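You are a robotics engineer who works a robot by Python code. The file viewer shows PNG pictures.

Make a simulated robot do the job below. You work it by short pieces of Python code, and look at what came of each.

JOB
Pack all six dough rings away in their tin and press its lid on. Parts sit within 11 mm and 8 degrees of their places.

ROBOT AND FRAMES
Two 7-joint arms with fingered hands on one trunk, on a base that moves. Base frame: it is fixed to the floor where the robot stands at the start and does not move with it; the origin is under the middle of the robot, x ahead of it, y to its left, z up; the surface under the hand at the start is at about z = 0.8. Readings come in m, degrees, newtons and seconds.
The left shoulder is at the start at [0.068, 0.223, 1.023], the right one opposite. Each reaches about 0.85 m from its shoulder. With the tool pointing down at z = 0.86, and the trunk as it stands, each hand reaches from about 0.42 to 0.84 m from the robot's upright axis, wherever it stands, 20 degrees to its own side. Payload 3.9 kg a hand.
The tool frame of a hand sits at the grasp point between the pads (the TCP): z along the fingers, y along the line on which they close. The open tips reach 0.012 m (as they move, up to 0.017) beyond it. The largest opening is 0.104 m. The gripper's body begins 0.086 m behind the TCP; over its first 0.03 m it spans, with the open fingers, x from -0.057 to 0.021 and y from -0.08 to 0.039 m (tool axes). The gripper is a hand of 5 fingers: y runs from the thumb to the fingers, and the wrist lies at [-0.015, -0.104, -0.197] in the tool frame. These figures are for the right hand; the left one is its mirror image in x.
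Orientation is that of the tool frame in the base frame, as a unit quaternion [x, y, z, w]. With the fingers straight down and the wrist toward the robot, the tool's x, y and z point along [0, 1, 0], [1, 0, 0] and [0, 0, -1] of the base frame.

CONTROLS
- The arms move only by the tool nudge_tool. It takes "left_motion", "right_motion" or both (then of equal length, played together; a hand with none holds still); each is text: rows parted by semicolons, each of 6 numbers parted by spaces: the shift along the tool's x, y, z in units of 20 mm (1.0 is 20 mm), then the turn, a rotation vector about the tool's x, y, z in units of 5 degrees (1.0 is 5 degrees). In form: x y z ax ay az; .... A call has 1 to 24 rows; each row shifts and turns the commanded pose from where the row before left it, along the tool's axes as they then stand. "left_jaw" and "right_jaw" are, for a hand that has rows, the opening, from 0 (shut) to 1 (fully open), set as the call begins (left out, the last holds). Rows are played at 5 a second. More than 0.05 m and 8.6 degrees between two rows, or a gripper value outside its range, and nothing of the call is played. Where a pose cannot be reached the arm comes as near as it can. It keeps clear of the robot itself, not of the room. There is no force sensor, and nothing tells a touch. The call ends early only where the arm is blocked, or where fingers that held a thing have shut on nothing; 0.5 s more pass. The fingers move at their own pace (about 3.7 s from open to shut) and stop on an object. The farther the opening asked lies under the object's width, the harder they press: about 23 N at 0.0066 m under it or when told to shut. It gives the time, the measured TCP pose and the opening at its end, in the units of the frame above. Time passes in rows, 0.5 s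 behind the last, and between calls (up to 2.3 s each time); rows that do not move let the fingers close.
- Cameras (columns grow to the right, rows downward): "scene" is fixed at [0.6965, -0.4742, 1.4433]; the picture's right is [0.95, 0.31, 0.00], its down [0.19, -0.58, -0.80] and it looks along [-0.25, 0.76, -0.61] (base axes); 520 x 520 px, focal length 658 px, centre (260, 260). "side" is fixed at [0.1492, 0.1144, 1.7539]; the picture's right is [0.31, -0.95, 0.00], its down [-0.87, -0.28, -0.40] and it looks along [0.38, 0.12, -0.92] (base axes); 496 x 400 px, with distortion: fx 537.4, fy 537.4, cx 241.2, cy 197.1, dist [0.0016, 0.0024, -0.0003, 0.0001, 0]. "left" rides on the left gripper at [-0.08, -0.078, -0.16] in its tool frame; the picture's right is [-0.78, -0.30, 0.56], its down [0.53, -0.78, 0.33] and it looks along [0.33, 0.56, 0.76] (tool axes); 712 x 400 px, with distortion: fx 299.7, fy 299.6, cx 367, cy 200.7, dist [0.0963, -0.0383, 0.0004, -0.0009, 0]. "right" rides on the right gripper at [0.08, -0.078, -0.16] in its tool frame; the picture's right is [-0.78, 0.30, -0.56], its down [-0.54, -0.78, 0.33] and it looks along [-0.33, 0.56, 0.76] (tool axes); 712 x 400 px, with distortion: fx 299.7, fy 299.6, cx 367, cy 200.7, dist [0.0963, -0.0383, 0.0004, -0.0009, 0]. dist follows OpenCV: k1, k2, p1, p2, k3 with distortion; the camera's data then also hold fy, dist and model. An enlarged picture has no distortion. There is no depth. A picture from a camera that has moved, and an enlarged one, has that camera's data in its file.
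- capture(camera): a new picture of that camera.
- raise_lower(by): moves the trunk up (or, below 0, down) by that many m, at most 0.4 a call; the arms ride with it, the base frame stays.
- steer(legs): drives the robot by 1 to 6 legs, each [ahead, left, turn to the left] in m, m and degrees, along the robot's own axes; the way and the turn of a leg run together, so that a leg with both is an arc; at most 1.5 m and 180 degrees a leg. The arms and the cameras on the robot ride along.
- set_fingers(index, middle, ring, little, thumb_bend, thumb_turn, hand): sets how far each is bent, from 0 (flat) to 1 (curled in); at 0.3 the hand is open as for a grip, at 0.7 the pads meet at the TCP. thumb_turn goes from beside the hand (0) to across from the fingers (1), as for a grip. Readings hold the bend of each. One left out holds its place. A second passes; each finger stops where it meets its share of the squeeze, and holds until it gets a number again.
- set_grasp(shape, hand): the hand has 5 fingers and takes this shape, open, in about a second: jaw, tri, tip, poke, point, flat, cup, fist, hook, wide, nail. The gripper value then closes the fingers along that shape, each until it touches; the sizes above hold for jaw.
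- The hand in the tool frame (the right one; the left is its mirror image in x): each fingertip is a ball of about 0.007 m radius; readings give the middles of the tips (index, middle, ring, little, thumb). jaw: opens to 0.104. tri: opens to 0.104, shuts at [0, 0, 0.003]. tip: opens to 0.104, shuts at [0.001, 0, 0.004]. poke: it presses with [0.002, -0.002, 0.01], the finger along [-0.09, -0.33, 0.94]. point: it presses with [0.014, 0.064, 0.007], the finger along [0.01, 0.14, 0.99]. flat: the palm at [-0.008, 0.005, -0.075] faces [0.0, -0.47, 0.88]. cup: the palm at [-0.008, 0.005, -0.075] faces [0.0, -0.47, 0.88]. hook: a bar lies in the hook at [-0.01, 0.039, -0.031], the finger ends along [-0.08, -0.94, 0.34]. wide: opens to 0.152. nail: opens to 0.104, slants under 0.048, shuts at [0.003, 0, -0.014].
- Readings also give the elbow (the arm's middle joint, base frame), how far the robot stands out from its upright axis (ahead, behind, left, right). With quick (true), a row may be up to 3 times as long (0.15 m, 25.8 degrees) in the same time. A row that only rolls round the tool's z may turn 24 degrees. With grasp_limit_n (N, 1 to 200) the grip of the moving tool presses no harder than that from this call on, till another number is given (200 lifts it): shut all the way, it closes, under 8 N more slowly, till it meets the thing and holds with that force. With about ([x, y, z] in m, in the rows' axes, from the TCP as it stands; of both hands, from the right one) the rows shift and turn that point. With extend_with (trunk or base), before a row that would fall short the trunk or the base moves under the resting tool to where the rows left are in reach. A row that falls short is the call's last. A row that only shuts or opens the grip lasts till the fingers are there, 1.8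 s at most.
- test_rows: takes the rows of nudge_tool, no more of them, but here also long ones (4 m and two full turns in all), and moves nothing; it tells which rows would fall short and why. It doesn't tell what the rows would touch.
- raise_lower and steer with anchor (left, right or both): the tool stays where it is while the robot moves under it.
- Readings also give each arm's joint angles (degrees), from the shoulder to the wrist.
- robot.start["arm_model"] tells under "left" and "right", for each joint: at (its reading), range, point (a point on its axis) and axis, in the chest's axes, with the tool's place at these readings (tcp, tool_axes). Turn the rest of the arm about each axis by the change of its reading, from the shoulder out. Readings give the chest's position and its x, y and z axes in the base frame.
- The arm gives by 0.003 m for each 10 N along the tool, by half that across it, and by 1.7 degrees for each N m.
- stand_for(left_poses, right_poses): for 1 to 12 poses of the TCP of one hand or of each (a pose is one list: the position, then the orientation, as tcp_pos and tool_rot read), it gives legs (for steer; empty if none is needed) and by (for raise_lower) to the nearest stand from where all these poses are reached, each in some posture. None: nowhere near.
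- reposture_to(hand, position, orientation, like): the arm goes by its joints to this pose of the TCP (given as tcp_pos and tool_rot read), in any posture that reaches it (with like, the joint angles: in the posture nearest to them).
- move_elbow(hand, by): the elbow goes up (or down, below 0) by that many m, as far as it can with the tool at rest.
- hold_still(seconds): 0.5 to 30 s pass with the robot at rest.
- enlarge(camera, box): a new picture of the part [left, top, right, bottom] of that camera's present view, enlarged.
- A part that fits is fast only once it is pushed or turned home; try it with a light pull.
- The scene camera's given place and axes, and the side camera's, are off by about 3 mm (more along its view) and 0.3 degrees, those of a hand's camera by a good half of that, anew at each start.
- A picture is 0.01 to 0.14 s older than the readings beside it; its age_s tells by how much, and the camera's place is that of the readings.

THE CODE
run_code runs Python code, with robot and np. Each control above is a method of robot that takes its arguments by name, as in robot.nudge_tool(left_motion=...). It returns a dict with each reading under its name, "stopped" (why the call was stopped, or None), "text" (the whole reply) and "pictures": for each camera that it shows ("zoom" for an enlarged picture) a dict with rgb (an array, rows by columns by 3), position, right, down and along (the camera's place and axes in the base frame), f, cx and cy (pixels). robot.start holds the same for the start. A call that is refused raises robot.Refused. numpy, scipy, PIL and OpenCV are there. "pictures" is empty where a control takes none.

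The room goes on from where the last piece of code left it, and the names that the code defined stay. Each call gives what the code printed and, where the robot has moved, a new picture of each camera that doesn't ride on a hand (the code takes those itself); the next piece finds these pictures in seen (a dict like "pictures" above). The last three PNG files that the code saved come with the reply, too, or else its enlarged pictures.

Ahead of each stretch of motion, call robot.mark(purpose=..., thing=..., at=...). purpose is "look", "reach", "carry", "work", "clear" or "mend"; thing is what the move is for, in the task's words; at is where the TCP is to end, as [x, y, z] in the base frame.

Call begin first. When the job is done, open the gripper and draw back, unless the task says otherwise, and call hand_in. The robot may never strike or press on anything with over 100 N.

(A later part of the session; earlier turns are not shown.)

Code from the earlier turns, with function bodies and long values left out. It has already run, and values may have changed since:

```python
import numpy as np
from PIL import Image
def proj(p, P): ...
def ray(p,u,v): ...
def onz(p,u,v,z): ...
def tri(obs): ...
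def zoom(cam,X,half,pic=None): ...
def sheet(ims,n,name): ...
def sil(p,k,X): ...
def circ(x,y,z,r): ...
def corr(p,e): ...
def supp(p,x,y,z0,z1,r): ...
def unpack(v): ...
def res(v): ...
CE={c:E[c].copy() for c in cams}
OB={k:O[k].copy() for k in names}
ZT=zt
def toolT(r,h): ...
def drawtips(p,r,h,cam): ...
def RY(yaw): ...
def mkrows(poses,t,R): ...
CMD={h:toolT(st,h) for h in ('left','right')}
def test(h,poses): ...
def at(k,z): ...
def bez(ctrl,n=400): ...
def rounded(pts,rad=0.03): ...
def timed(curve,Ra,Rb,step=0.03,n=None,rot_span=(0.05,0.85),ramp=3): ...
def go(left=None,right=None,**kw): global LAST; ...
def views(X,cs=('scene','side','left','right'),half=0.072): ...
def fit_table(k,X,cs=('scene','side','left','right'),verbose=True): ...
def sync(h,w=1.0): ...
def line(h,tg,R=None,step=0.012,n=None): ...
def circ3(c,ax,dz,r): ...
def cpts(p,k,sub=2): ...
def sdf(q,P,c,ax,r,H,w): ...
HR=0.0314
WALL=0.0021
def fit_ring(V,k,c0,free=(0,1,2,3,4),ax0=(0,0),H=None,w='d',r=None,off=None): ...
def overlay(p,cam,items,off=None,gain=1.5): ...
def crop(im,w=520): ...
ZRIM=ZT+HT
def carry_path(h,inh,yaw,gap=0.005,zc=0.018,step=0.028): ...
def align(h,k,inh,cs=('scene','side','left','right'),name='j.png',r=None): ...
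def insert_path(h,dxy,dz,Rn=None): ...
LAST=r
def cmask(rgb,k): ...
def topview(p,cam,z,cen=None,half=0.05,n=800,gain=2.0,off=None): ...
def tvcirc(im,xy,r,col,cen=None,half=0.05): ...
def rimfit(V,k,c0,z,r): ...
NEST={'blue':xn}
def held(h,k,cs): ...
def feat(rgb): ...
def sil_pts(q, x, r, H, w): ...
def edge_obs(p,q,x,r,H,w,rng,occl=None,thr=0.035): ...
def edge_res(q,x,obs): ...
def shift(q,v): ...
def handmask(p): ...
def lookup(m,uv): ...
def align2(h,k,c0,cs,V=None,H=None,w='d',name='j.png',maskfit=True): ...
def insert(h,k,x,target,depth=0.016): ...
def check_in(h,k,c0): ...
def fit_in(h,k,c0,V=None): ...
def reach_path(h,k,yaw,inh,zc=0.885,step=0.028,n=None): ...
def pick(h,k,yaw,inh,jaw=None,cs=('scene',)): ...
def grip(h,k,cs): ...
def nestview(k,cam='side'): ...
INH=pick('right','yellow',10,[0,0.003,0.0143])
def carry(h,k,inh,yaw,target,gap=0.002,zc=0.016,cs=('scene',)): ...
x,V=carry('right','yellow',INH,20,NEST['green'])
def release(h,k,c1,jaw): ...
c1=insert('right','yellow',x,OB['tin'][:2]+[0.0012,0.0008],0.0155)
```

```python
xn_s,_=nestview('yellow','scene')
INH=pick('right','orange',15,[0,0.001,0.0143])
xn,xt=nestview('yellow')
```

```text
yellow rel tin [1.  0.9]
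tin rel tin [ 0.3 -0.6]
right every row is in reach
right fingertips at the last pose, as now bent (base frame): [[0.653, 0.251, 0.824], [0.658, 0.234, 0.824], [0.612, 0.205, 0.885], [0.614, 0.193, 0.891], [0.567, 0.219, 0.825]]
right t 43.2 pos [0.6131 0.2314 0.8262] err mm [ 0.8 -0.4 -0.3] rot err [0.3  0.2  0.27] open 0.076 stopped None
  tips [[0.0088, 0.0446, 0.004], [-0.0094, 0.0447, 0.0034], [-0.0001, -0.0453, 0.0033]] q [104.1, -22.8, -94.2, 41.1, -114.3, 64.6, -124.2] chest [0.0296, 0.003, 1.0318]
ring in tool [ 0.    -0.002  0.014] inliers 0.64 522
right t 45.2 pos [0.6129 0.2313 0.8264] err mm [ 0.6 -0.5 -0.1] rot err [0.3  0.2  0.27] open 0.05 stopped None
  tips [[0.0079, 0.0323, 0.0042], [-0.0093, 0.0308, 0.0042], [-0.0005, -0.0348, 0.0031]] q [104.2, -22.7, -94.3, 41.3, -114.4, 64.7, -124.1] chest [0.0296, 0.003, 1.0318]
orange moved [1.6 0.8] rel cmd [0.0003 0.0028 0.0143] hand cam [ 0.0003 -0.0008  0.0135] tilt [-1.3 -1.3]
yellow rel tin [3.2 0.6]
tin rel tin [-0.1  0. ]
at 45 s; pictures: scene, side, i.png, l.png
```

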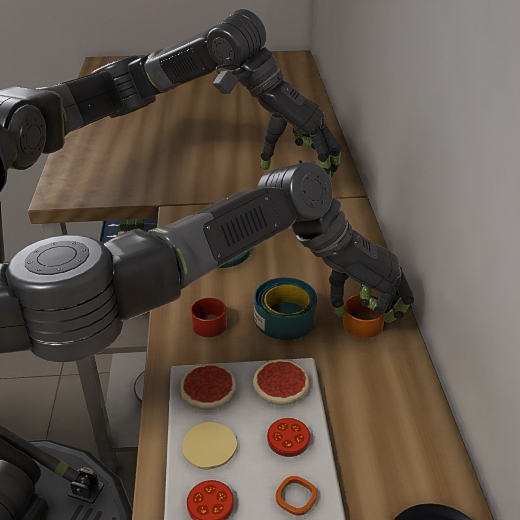

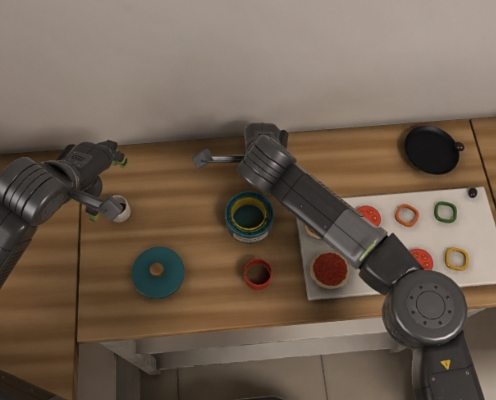

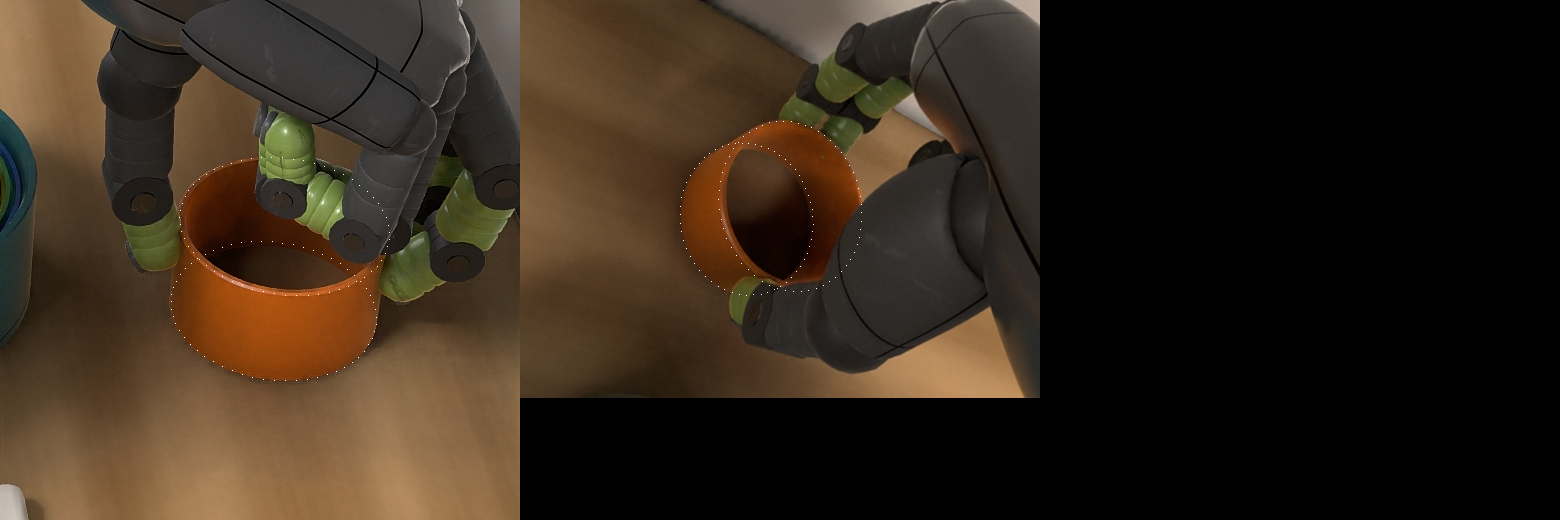

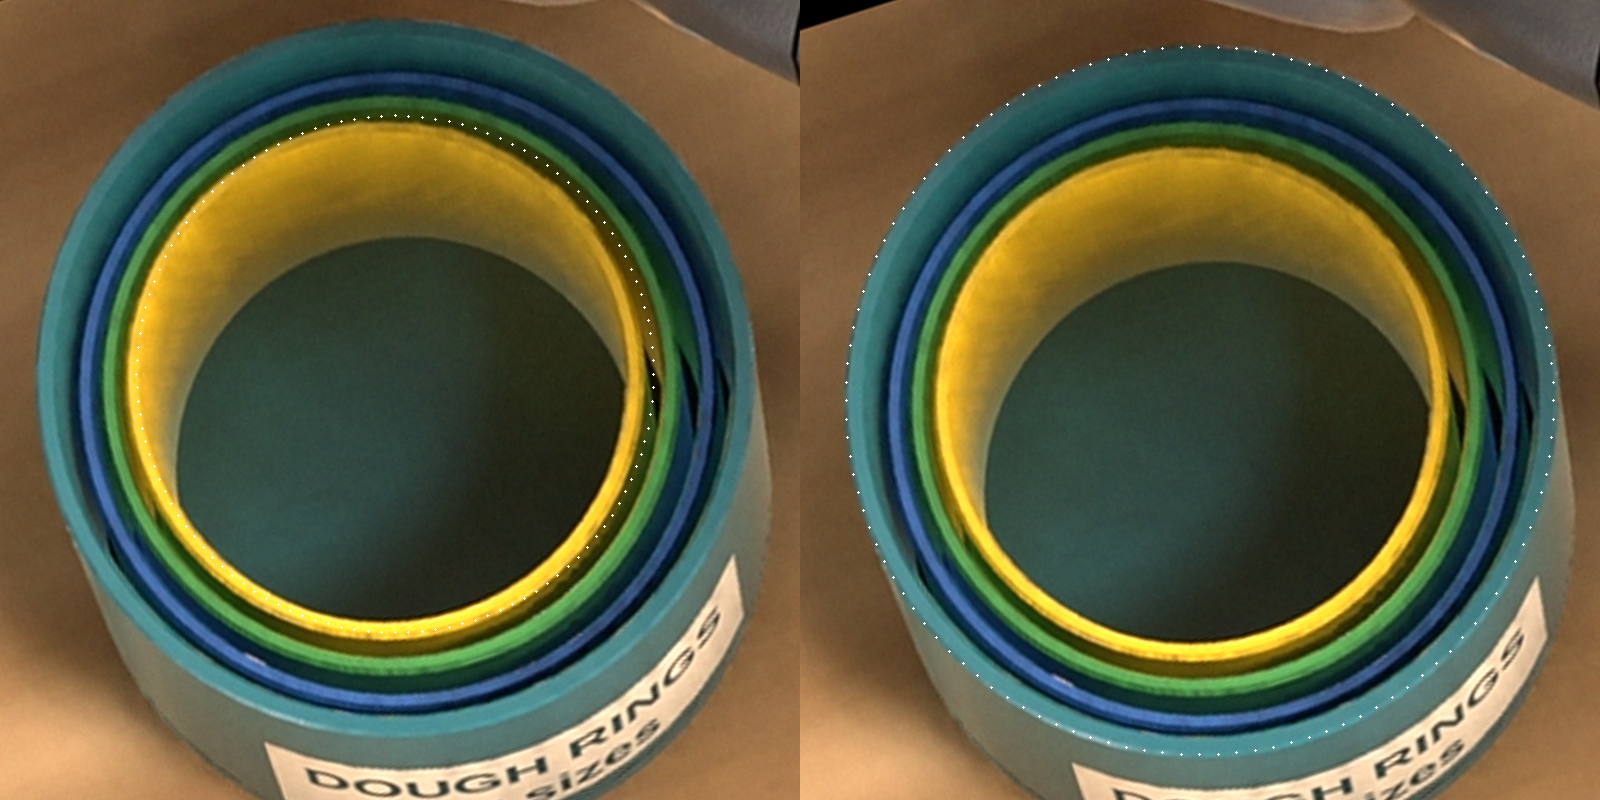

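```python
NEST['yellow']=OB['tin'][:2]+[0.0024,0.0018]
x,V=carry('right','orange',INH-[0,0.0015,0],20,NEST['yellow'])
```

```text
right every row is in reach
right fingertips at the last pose, as now bent (base frame): [[0.533, 0.227, 0.868], [0.538, 0.211, 0.868], [0.508, 0.182, 0.933], [0.512, 0.172, 0.939], [0.474, 0.197, 0.869]]
right t 47.5 pos [0.5067 0.2101 0.8728] err mm [0.5 0.2 2.3] rot err [-0.03  0.16 -0.21] open 0.0499 stopped None
  tips [[0.0079, 0.0323, 0.0042], [-0.0093, 0.0308, 0.0042], [-0.0005, -0.0348, 0.0031]] q [110.8, -10.2, -91.0, 78.2, -115.8, 76.5, -107.0] chest [0.0303, 0.0033, 1.0294]
tin px offsets {'scene': array([ 0.7, -0.4]), 'right': array([-1.9,  6.9])} res {'scene': 0.46, 'right': 1.06}
orange rel tin mm [3.1 1.8] bottom over rim 2.7 tilt [-0.   1.2] rel cmd [0.0001 0.002  0.0136]
   scene [3.3 1.9]
   right [2.9 1.7]
at 48 s; pictures: scene, side, j.png
```

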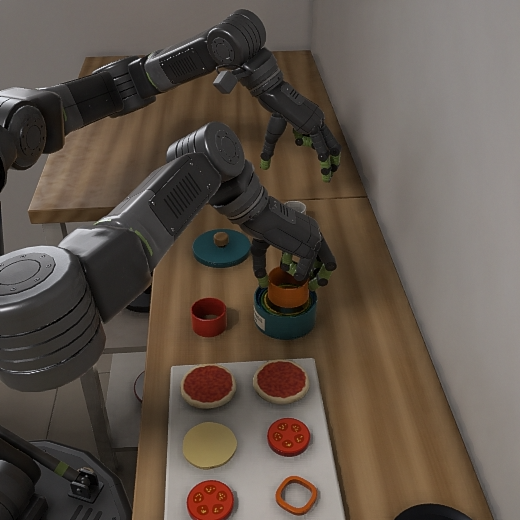

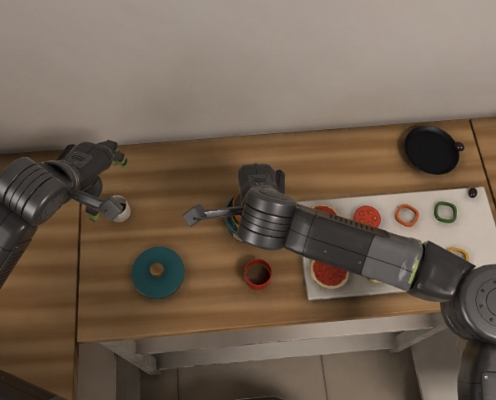

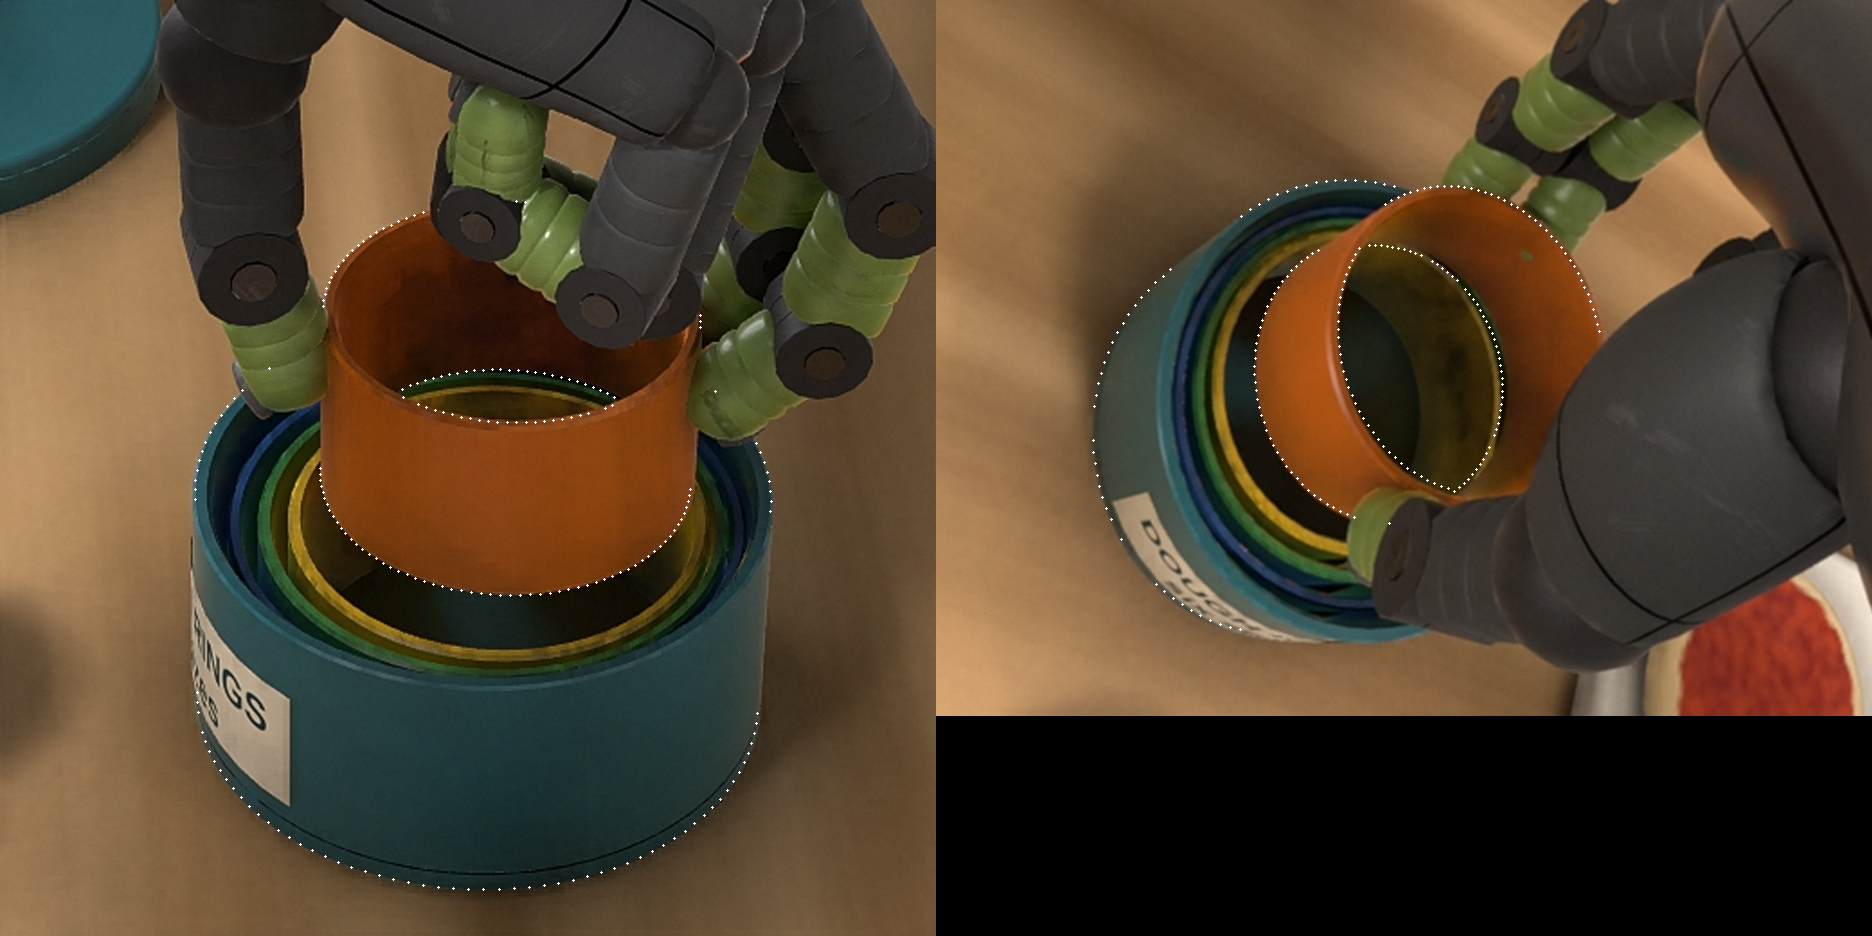

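```python
c1=insert('right','orange',x,OB['tin'][:2]+[0.0017,0.0010],0.016)
release('right','orange',c1,0.66)
```

```text
shift [-1.4 -0.6] down 18.7
right t 49.2 pos [0.5036 0.2081 0.8544] err mm [-1.1 -1.2  2.6] rot err [-0.03  0.16 -0.05] open 0.0499 stopped None
  tips [[0.0079, 0.0323, 0.0042], [-0.0093, 0.0308, 0.0042], [-0.0005, -0.0348, 0.0031]] q [108.0, -9.9, -91.4, 79.4, -118.7, 76.5, -105.9] chest [0.0301, 0.0033, 1.0299]
orange vs expected mm [-1.  0.  0.] tilt [-0.8  1.5]
right t 50.7 pos [0.5036 0.2079 0.8543] err mm [-1.1 -1.4  2.5] rot err [-0.03  0.16 -0.05] open 0.0697 stopped None
  tips [[0.0094, 0.0422, 0.0039], [-0.0094, 0.0407, 0.0035], [-0.0004, -0.0429, 0.003]] q [108.0, -9.9, -91.4, 79.5, -118.7, 76.5, -105.9] chest [0.03, 0.0033, 1.0299]
at 51 s; pictures: scene, side, k.png, l.png
```

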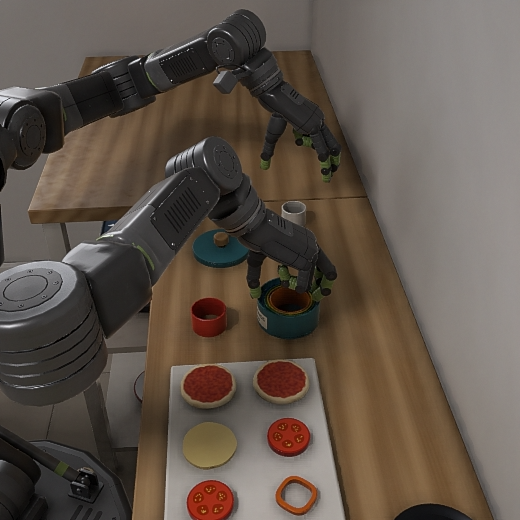

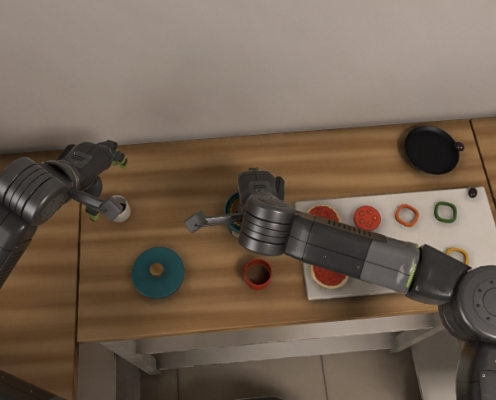

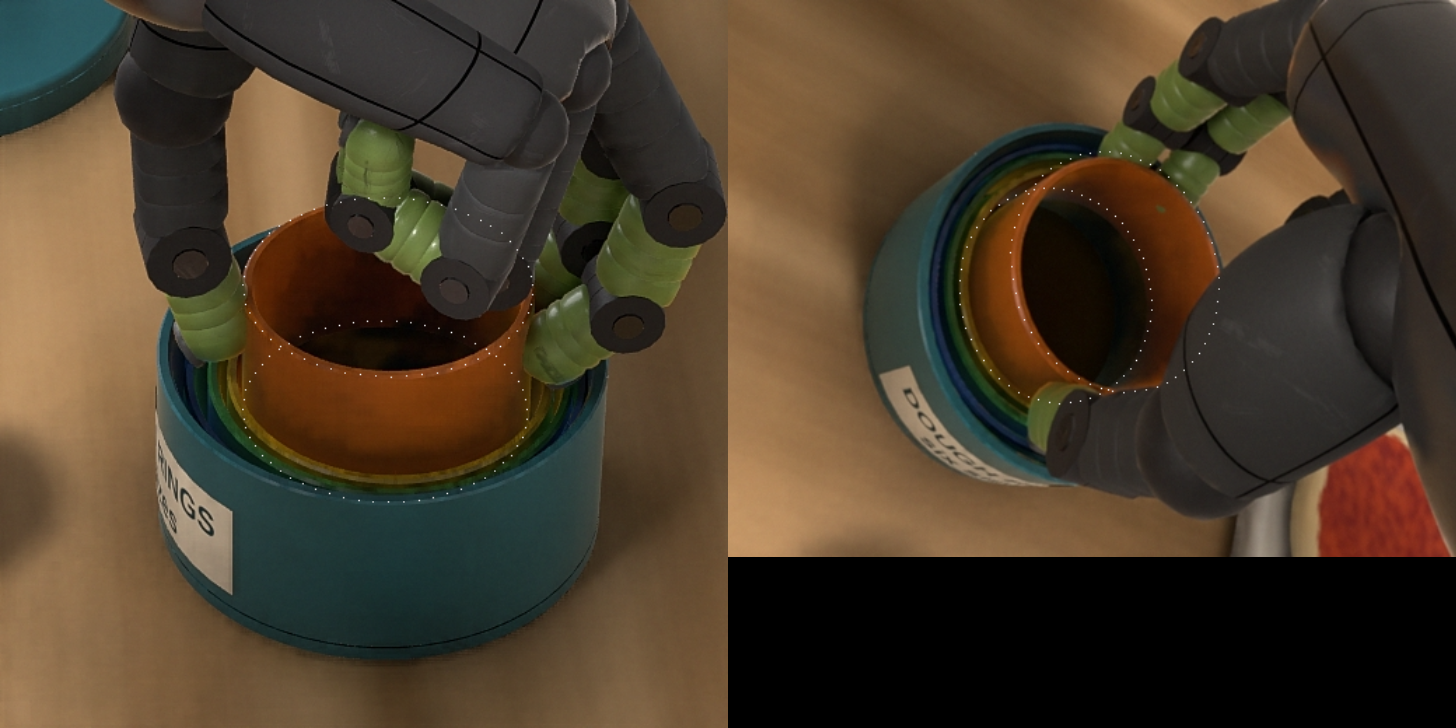

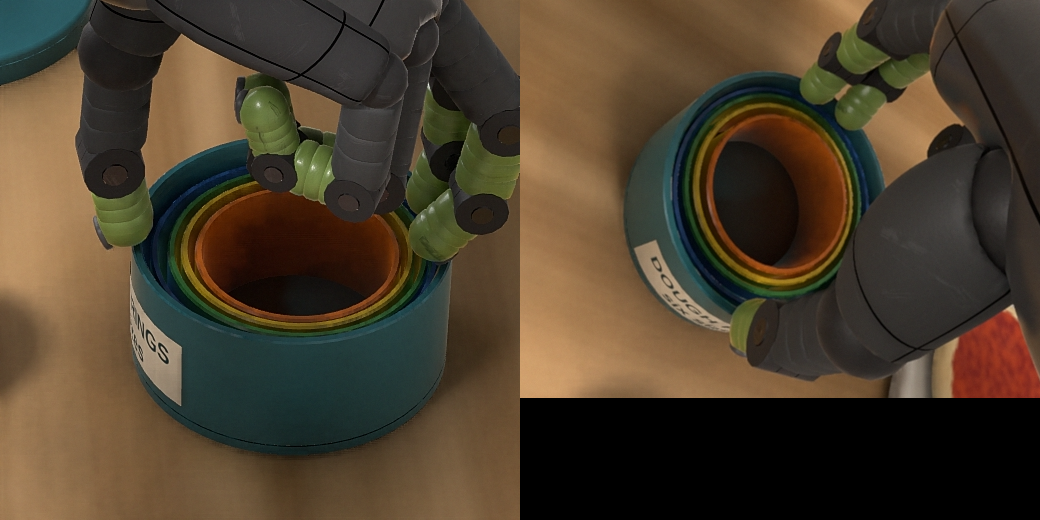

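```python
INH=pick('right','red',10,[0,0.001,0.0143])
xt,_=fit_table('tin',OB['tin'][:2]+[0.004,0.002],('scene',))
OB['tin'][:2]=xt
xn,xt=nestview('orange')
```

```text
right every row is in reach
right fingertips at the last pose, as now bent (base frame): [[0.445, 0.176, 0.824], [0.447, 0.158, 0.824], [0.403, 0.134, 0.885], [0.404, 0.122, 0.891], [0.363, 0.152, 0.825]]
right t 53.2 pos [0.4049 0.1597 0.8281] err mm [-0.6 -1.4  1.6] rot err [ 0.18 -0.15  0.23] open 0.0693 stopped None
  tips [[0.009, 0.0412, 0.0039], [-0.0094, 0.0407, 0.0035], [-0.0004, -0.0429, 0.003]] q [107.7, -6.6, -93.5, 104.3, -122.1, 91.7, -78.4] chest [0.0303, 0.0031, 1.029]
ring in tool [-0.0001  0.0011  0.0159] inliers 0.44 507
right t 55.2 pos [0.4049 0.1596 0.828 ] err mm [-0.6 -1.5  1.5] rot err [ 0.01 -0.16  0.23] open 0.0422 stopped None
  tips [[0.0082, 0.0267, 0.0031], [-0.0083, 0.0265, 0.0041], [0.0004, -0.0325, 0.0034]] q [107.7, -6.6, -93.5, 104.3, -122.0, 91.7, -78.4] chest [0.0302, 0.0032, 1.029]
red moved [-1.   0.4] rel cmd [0.0006 0.0001 0.0143] hand cam [-0.0009  0.0019  0.0206] tilt [ 1.9 -2.2]
tin [0.5089 0.2117] moved mm [4.1 2.9] {'scene': 0.6}
orange rel tin [ 2.9 -0.8]
tin rel tin [-0.1 -0.2]
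at 55 s; pictures: scene, side, i.png, l.png
```

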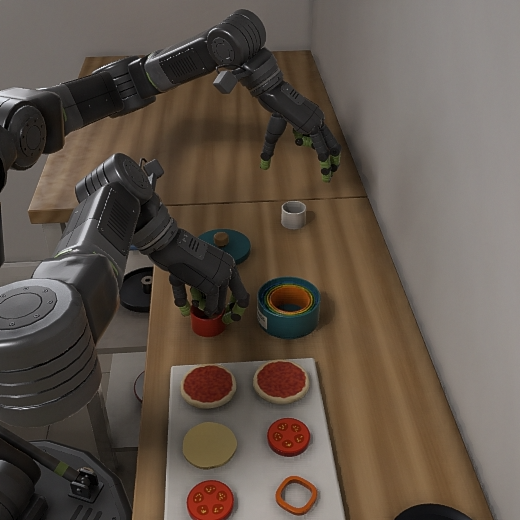

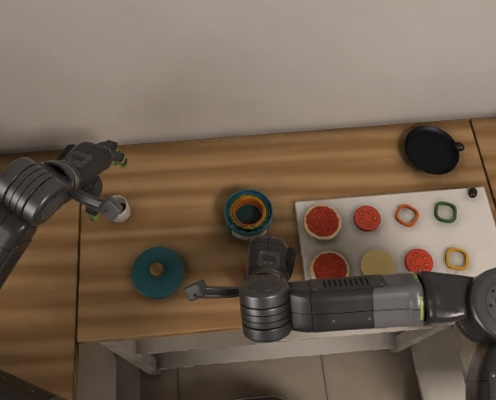

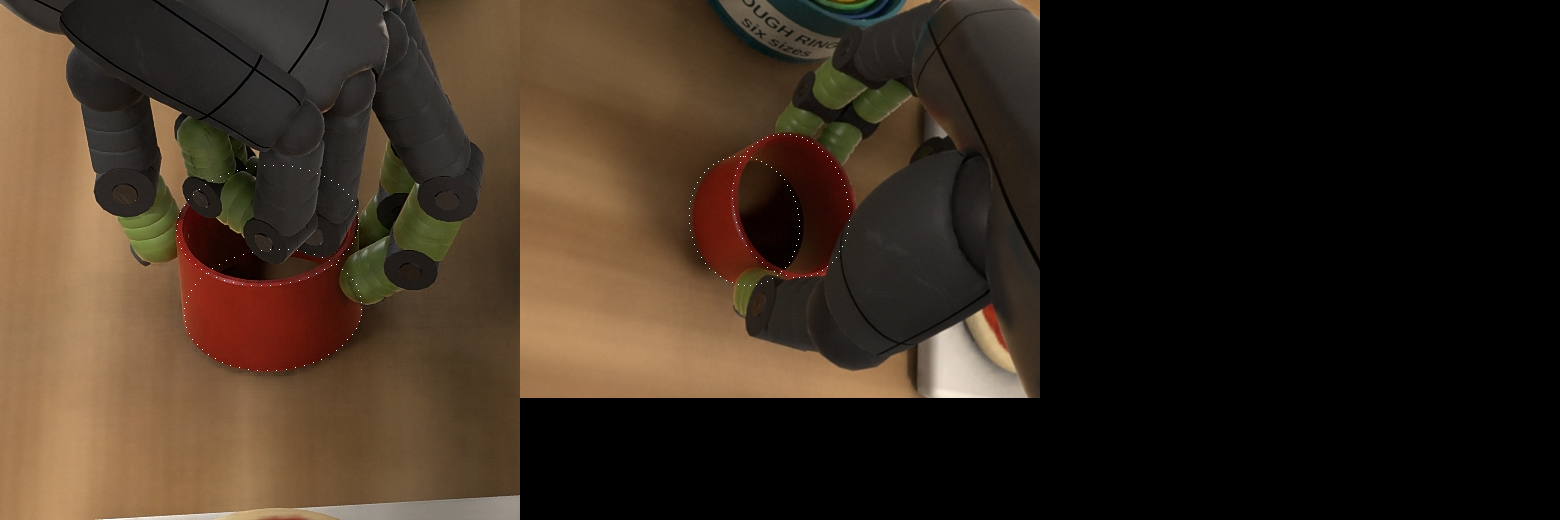

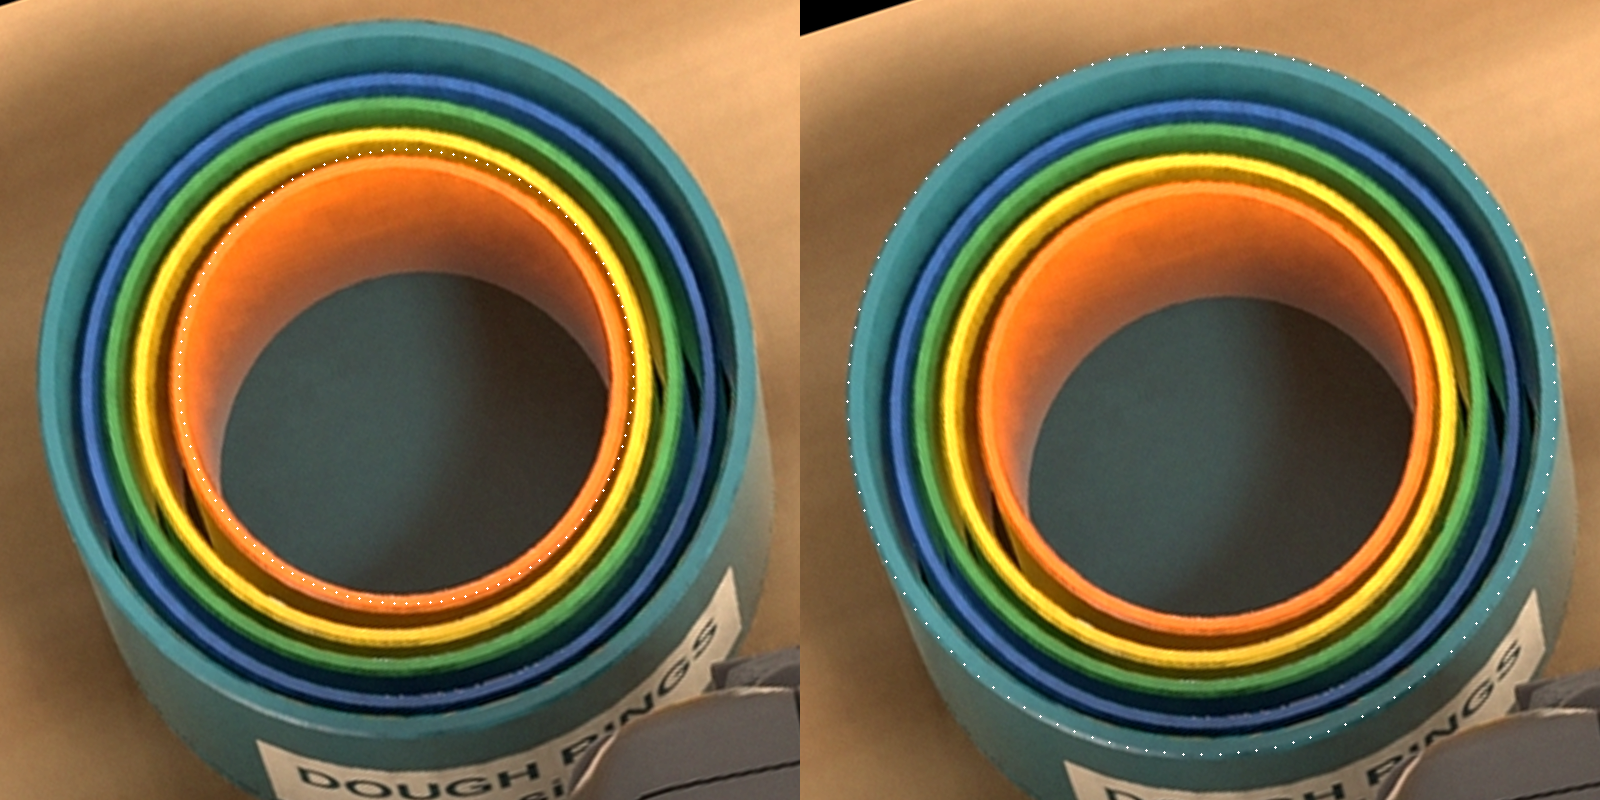

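```python
NEST['orange']=OB['tin'][:2]+[0.0022,0.0]
x,V=carry('right','red',INH,20,NEST['orange'])
```

```text
right every row is in reach
right fingertips at the last pose, as now bent (base frame): [[0.532, 0.226, 0.868], [0.538, 0.21, 0.868], [0.513, 0.184, 0.932], [0.517, 0.173, 0.938], [0.481, 0.199, 0.869]]
right t 57.6 pos [0.5111 0.2123 0.8732] err mm [-0.1  1.2  2.7] rot err [0.16 0.03 0.11] open 0.0418 stopped None
  tips [[0.0088, 0.0261, 0.0042], [-0.008, 0.0262, 0.0042], [0.0004, -0.0325, 0.0034]] q [109.6, -10.5, -89.7, 77.2, -117.4, 77.0, -108.3] chest [0.0305, 0.0034, 1.029]
tin px offsets {'scene': array([ 0. , -0.1]), 'right': array([1.3, 3.7])} res {'scene': 0.48, 'right': 0.77}
red rel tin mm [2.2 0.5] bottom over rim 2.4 tilt [1.5 0.2] rel cmd [0.0011 0.0003 0.0139]
   scene [2.4 0.7]
   right [2.  0.3]
at 58 s; pictures: scene, side, j.png
```

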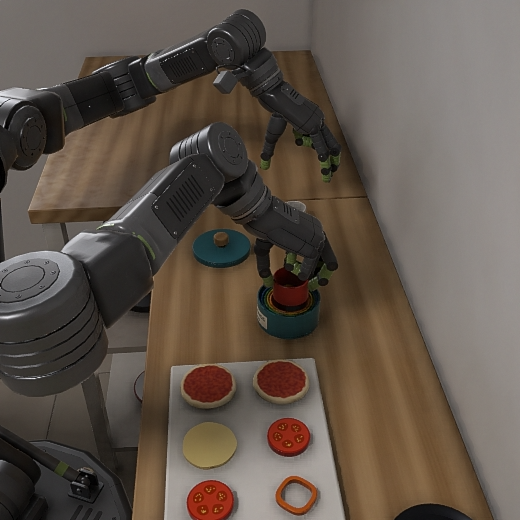

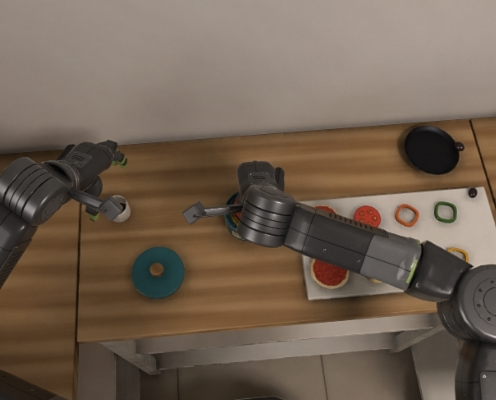

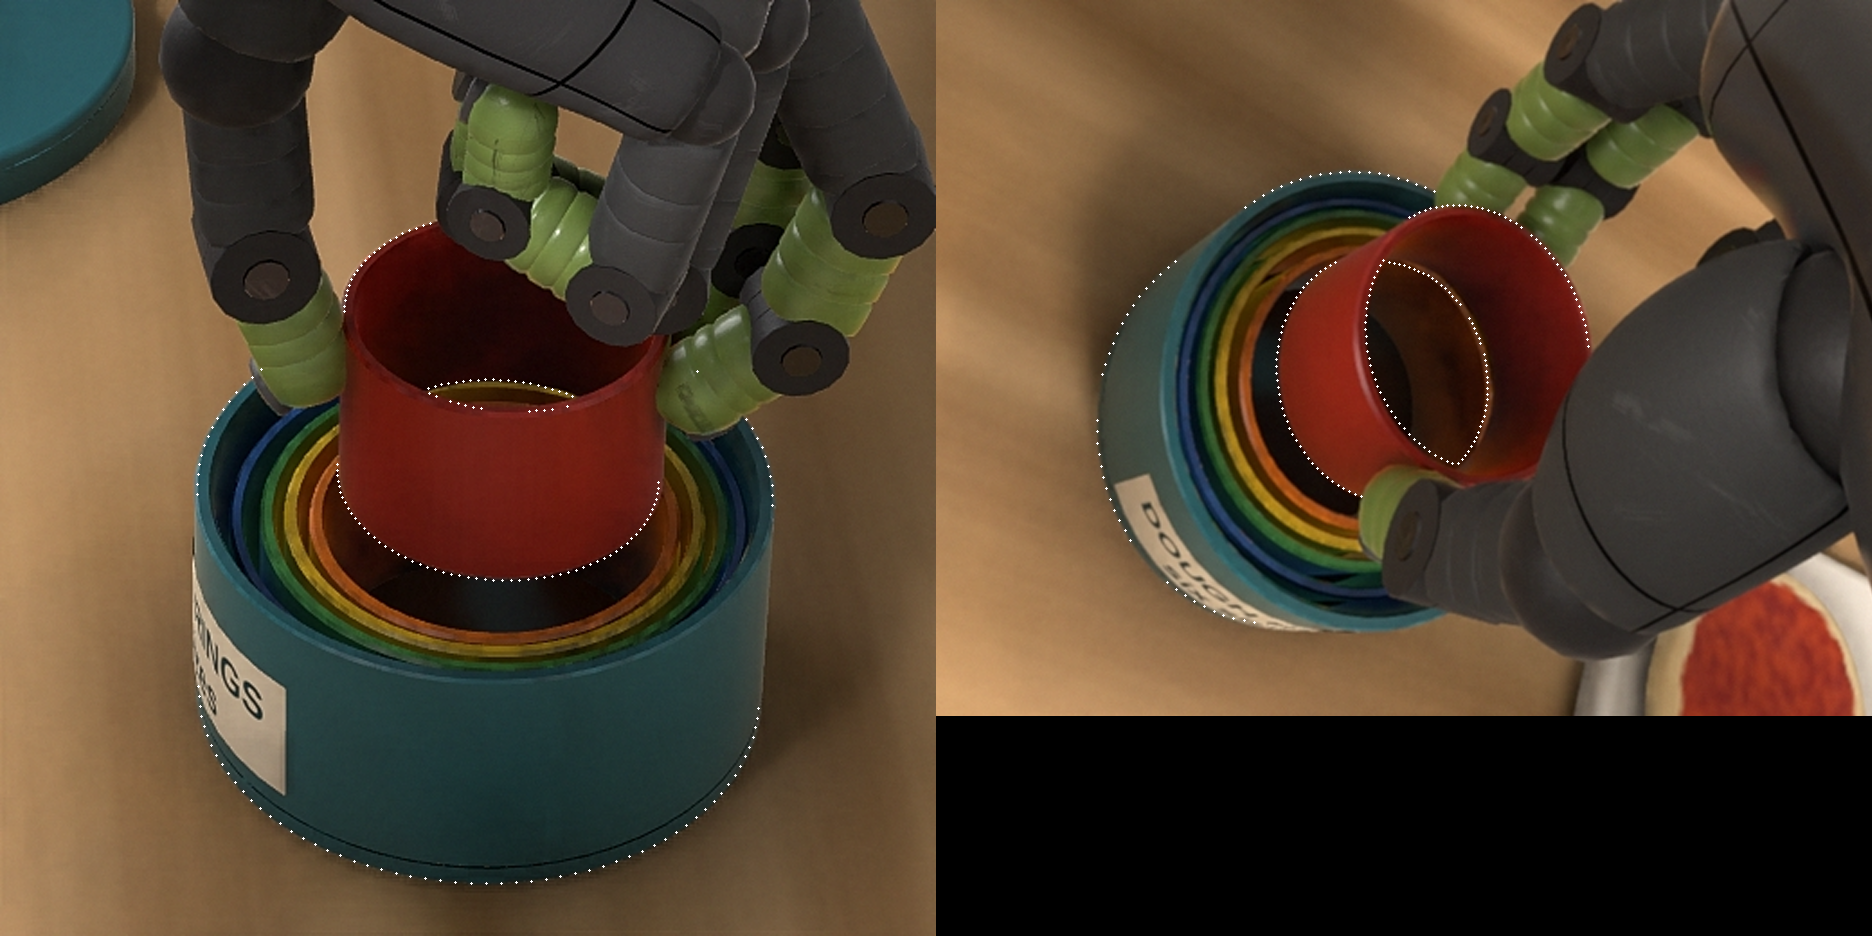

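```python
c1=insert('right','red',x,OB['tin'][:2]+[0.0020,0.0002],0.015)
release('right','red',c1,0.55)
# reach checks for the remaining picks (nothing moves)
for yaw in (0,20,40,-20): 
    test('left',[(at('tin',0.87),RY(-10)),(at('lid',0.89),RY(yaw)),(at('lid',0.826),RY(yaw))])
for yaw in (30,50): 
    test('right',[(at('tin',0.89),RY(20)),(at('lid',0.89),RY(yaw)),(at('lid',0.826),RY(yaw))])
```

```text
shift [ 0.  -0.3] down 17.4
right t 58.9 pos [0.5106 0.2105 0.8559] err mm [-0.7 -0.3  2.8] rot err [ 0.19 -0.13  0.11] open 0.0418 stopped None
  tips [[0.0088, 0.0261, 0.0042], [-0.008, 0.0262, 0.0042], [0.0004, -0.0325, 0.0034]] q [108.2, -10.3, -91.2, 78.0, -118.8, 76.0, -107.0] chest [0.0305, 0.0033, 1.029]
red vs expected mm [-1.3  0.7 -0. ] tilt [-0.1  0.9]
right t 60.4 pos [0.5108 0.2103 0.8557] err mm [-0.5 -0.5  2.6] rot err [ 0.19 -0.13  0.11] open 0.0576 stopped None
  tips [[0.0079, 0.0356, 0.0041], [-0.0076, 0.035, 0.0035], [-0.0003, -0.0368, 0.0032]] q [108.2, -10.3, -91.2, 78.0, -118.8, 76.0, -107.0] chest [0.0305, 0.0033, 1.029]
left left hand would fall short: row 1, 3 (row 1: the arm would meet the other arm; short by 0.004 m and 0.0 degrees; the last pose is in reach with the trunk moved by 0.05 m; with extend_with the robot looks for a place from which the rows are in reach)
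left fingertips at the last pose, as now bent (base frame): [[0.41, 0.329, 0.822], [0.41, 0.346, 0.822], [0.35, 0.362, 0.881], [0.349, 0.373, 0.887], [0.303, 0.337, 0.823]]
left left hand would fall short: row 1, 2, 3 (row 1: the arm would meet the other arm; short by 0.004 m and 0.0 degrees; the last pose is in reach with the trunk moved by 0.1 m; with extend_with the robot looks for a place from which the rows are in reach)
left fingertips at the last pose, as now bent (base frame): [[0.41, 0.347, 0.822], [0.404, 0.363, 0.822], [0.342, 0.358, 0.881], [0.337, 0.368, 0.887], [0.306, 0.318, 0.823]]
left left hand would fall short: row 1, 2, 3 (row 1: the arm would meet the other arm; short by 0.004 m and 0.0 degrees; the last pose is in reach with the trunk moved by 0.05 m; with extend_with the robot looks for a place from which the rows are in reach)
left fingertips at the last pose, as now bent (base frame): [[0.403, 0.365, 0.822], [0.392, 0.378, 0.822], [0.335, 0.351, 0.881], [0.328, 0.359, 0.887], [0.316, 0.302, 0.823]]
left left hand would fall short: row 1 (row 1: the arm would meet the other arm; short by 0.004 m and 0.0 degrees; another posture of the arm reaches the last pose; with extend_with the robot looks for a place from which the rows are in reach)
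left fingertips at the last pose, as now bent (base frame): [[0.404, 0.311, 0.822], [0.41, 0.327, 0.822], [0.359, 0.362, 0.881], [0.362, 0.373, 0.887], [0.306, 0.355, 0.823]]
right right hand would fall short: row 2, 3 (row 2: the arm would meet the robot's body; short by 0.079 m and 4.0 degrees; no clear posture reaches the last pose from here; it does with the base 0.0 m ahead and 0.1 to the left; it does with the tool turned by [26.0, 15.0, 0.0] degrees about the base axes; with extend_with the robot looks for a place from which the rows are in reach)
right fingertips at the last pose, as now bent (base frame): [[0.384, 0.36, 0.824], [0.392, 0.346, 0.824], [0.364, 0.31, 0.885], [0.368, 0.3, 0.891], [0.325, 0.316, 0.825]]
right right hand would fall short: row 2, 3 (row 2: the arm would meet the robot's body; short by 0.042 m and 7.0 degrees; no clear posture reaches the last pose from here; it does with the base 0.071 m ahead and 0.071 to the left; it does with the tool turned by [10.0, 12.0, 0.0] degrees about the base axes; with extend_with the robot looks for a place from which the rows are in reach)
right fingertips at the last pose, as now bent (base frame): [[0.374, 0.368, 0.824], [0.386, 0.357, 0.824], [0.372, 0.313, 0.885], [0.38, 0.305, 0.891], [0.333, 0.307, 0.825]]
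at 60 s; pictures: scene, side, k.png, l.png
```

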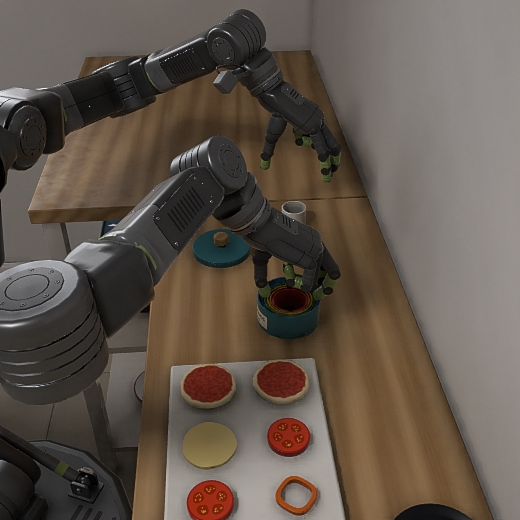

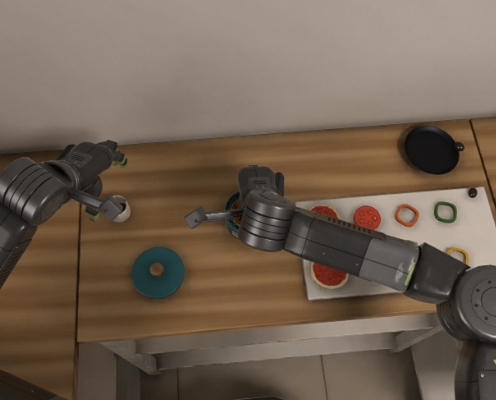

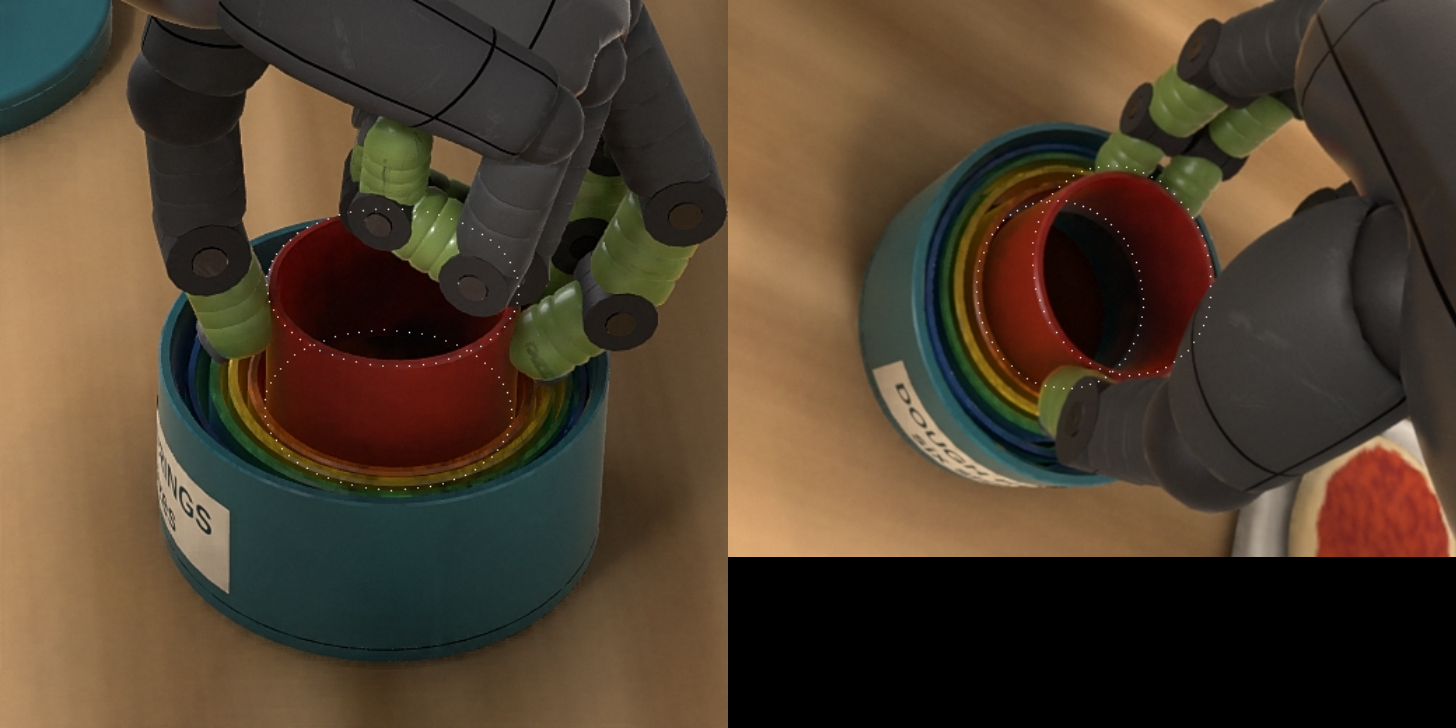

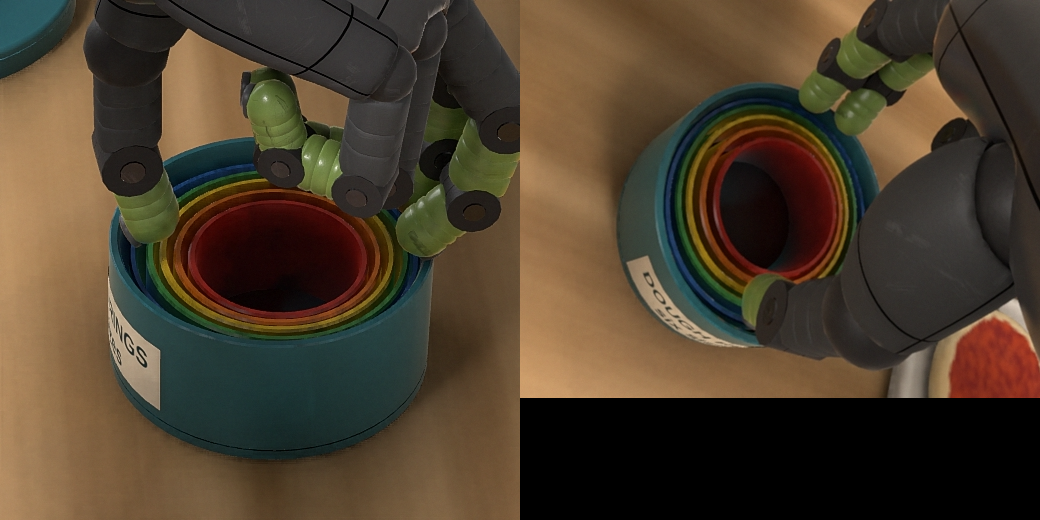

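```python
xw,_=fit_table('white',OB['white'][:2],('scene',))
tr=CMD['right'][0]; gr=np.array([0.43,-0.04,0.93])
cvr=rounded([tr,[tr[0],tr[1],0.915],gr],0.035)
tl=CMD['left'][0]; gl=at('white',ZT+HR/2)-RY(0)@np.array([0,0,0.0148])
n=12
pr=timed(cvr,CMD['right'][1],RY(10),n=n,rot_span=(0.25,0.9)); pl=timed(np.array([tl,gl]),CMD['left'][1],RY(0),n=n)
test('left',pl); test('right',pr)
Vw=views(at('white',0.815),('left',)); y=fit_ring(Vw,'white',at('white',ZT+HR/2),free=(0,1)); print('left cam',((y[:2]-OB['white'][:2])*1000).round(1))
Image.fromarray(overlay(Vw['left'],'left',[(y,OB['white'][2],HR,(255,0,0))])).save('k.png')
if np.linalg.norm(y[:2]-OB['white'][:2])<0.005:
    robot.mark(purpose='reach',thing='white dough ring',at=gl.tolist())
    r=go(left=pl,right=pr,left_jaw=0.6)
    V=views(at('white',0.815),('scene','left'))
    sheet([crop(drawtips(V[c],r,'left',c)) for c in V],2,'i.png')
    xt,_=fit_table('tin',OB['tin'][:2],('scene',)); OB['tin'][:2]=xt
    xn,xt=nestview('red')
```

```text
white [0.4317 0.4521] moved mm [-16.1   0.5] {'scene': 24.0}
left every row is in reach
left fingertips at the last pose, as now bent (base frame): [[0.5, 0.444, 0.824], [0.5, 0.461, 0.824], [0.44, 0.477, 0.883], [0.439, 0.488, 0.889], [0.393, 0.452, 0.825]]
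right every row is in reach
right fingertips at the last pose, as now bent (base frame): [[0.464, -0.027, 0.926], [0.467, -0.043, 0.926], [0.428, -0.068, 0.987], [0.429, -0.079, 0.993], [0.394, -0.048, 0.927]]
left cam [ 1.  -0.3]
left t 63.5 pos [0.4474 0.4523 0.8283] err mm [-0.4  0.7  1.3] rot err [ 0.24 -0.08 -0.32] open 0.0617 stopped None
  tips [[-0.0078, 0.0382, 0.004], [0.0089, 0.038, 0.0046], [0.0004, -0.0393, 0.0034]] q [4.2, 68.0, 25.0, 116.7, 66.0, -78.5, 15.9] chest [0.0302, 0.0008, 1.0319]
right t 63.5 pos [ 0.4305 -0.0417  0.9305] err mm [ 0.5 -1.7  0.5] rot err [0.06 0.25 0.23] open 0.0576 stopped None
  tips [[0.0079, 0.0356, 0.0041], [-0.0076, 0.035, 0.0035], [-0.0003, -0.0368, 0.0032]] q [118.5, 32.1, -84.7, 127.2, -106.8, 89.5, -94.6] chest [0.0302, 0.0008, 1.0319]
tin [0.5089 0.2117] moved mm [ 0. -0.] {'scene': 0.5}
red rel tin [ 2.3 -0.8]
tin rel tin [-0.1 -0.2]
at 63 s; pictures: scene, side, k.png, i.png, l.png
```

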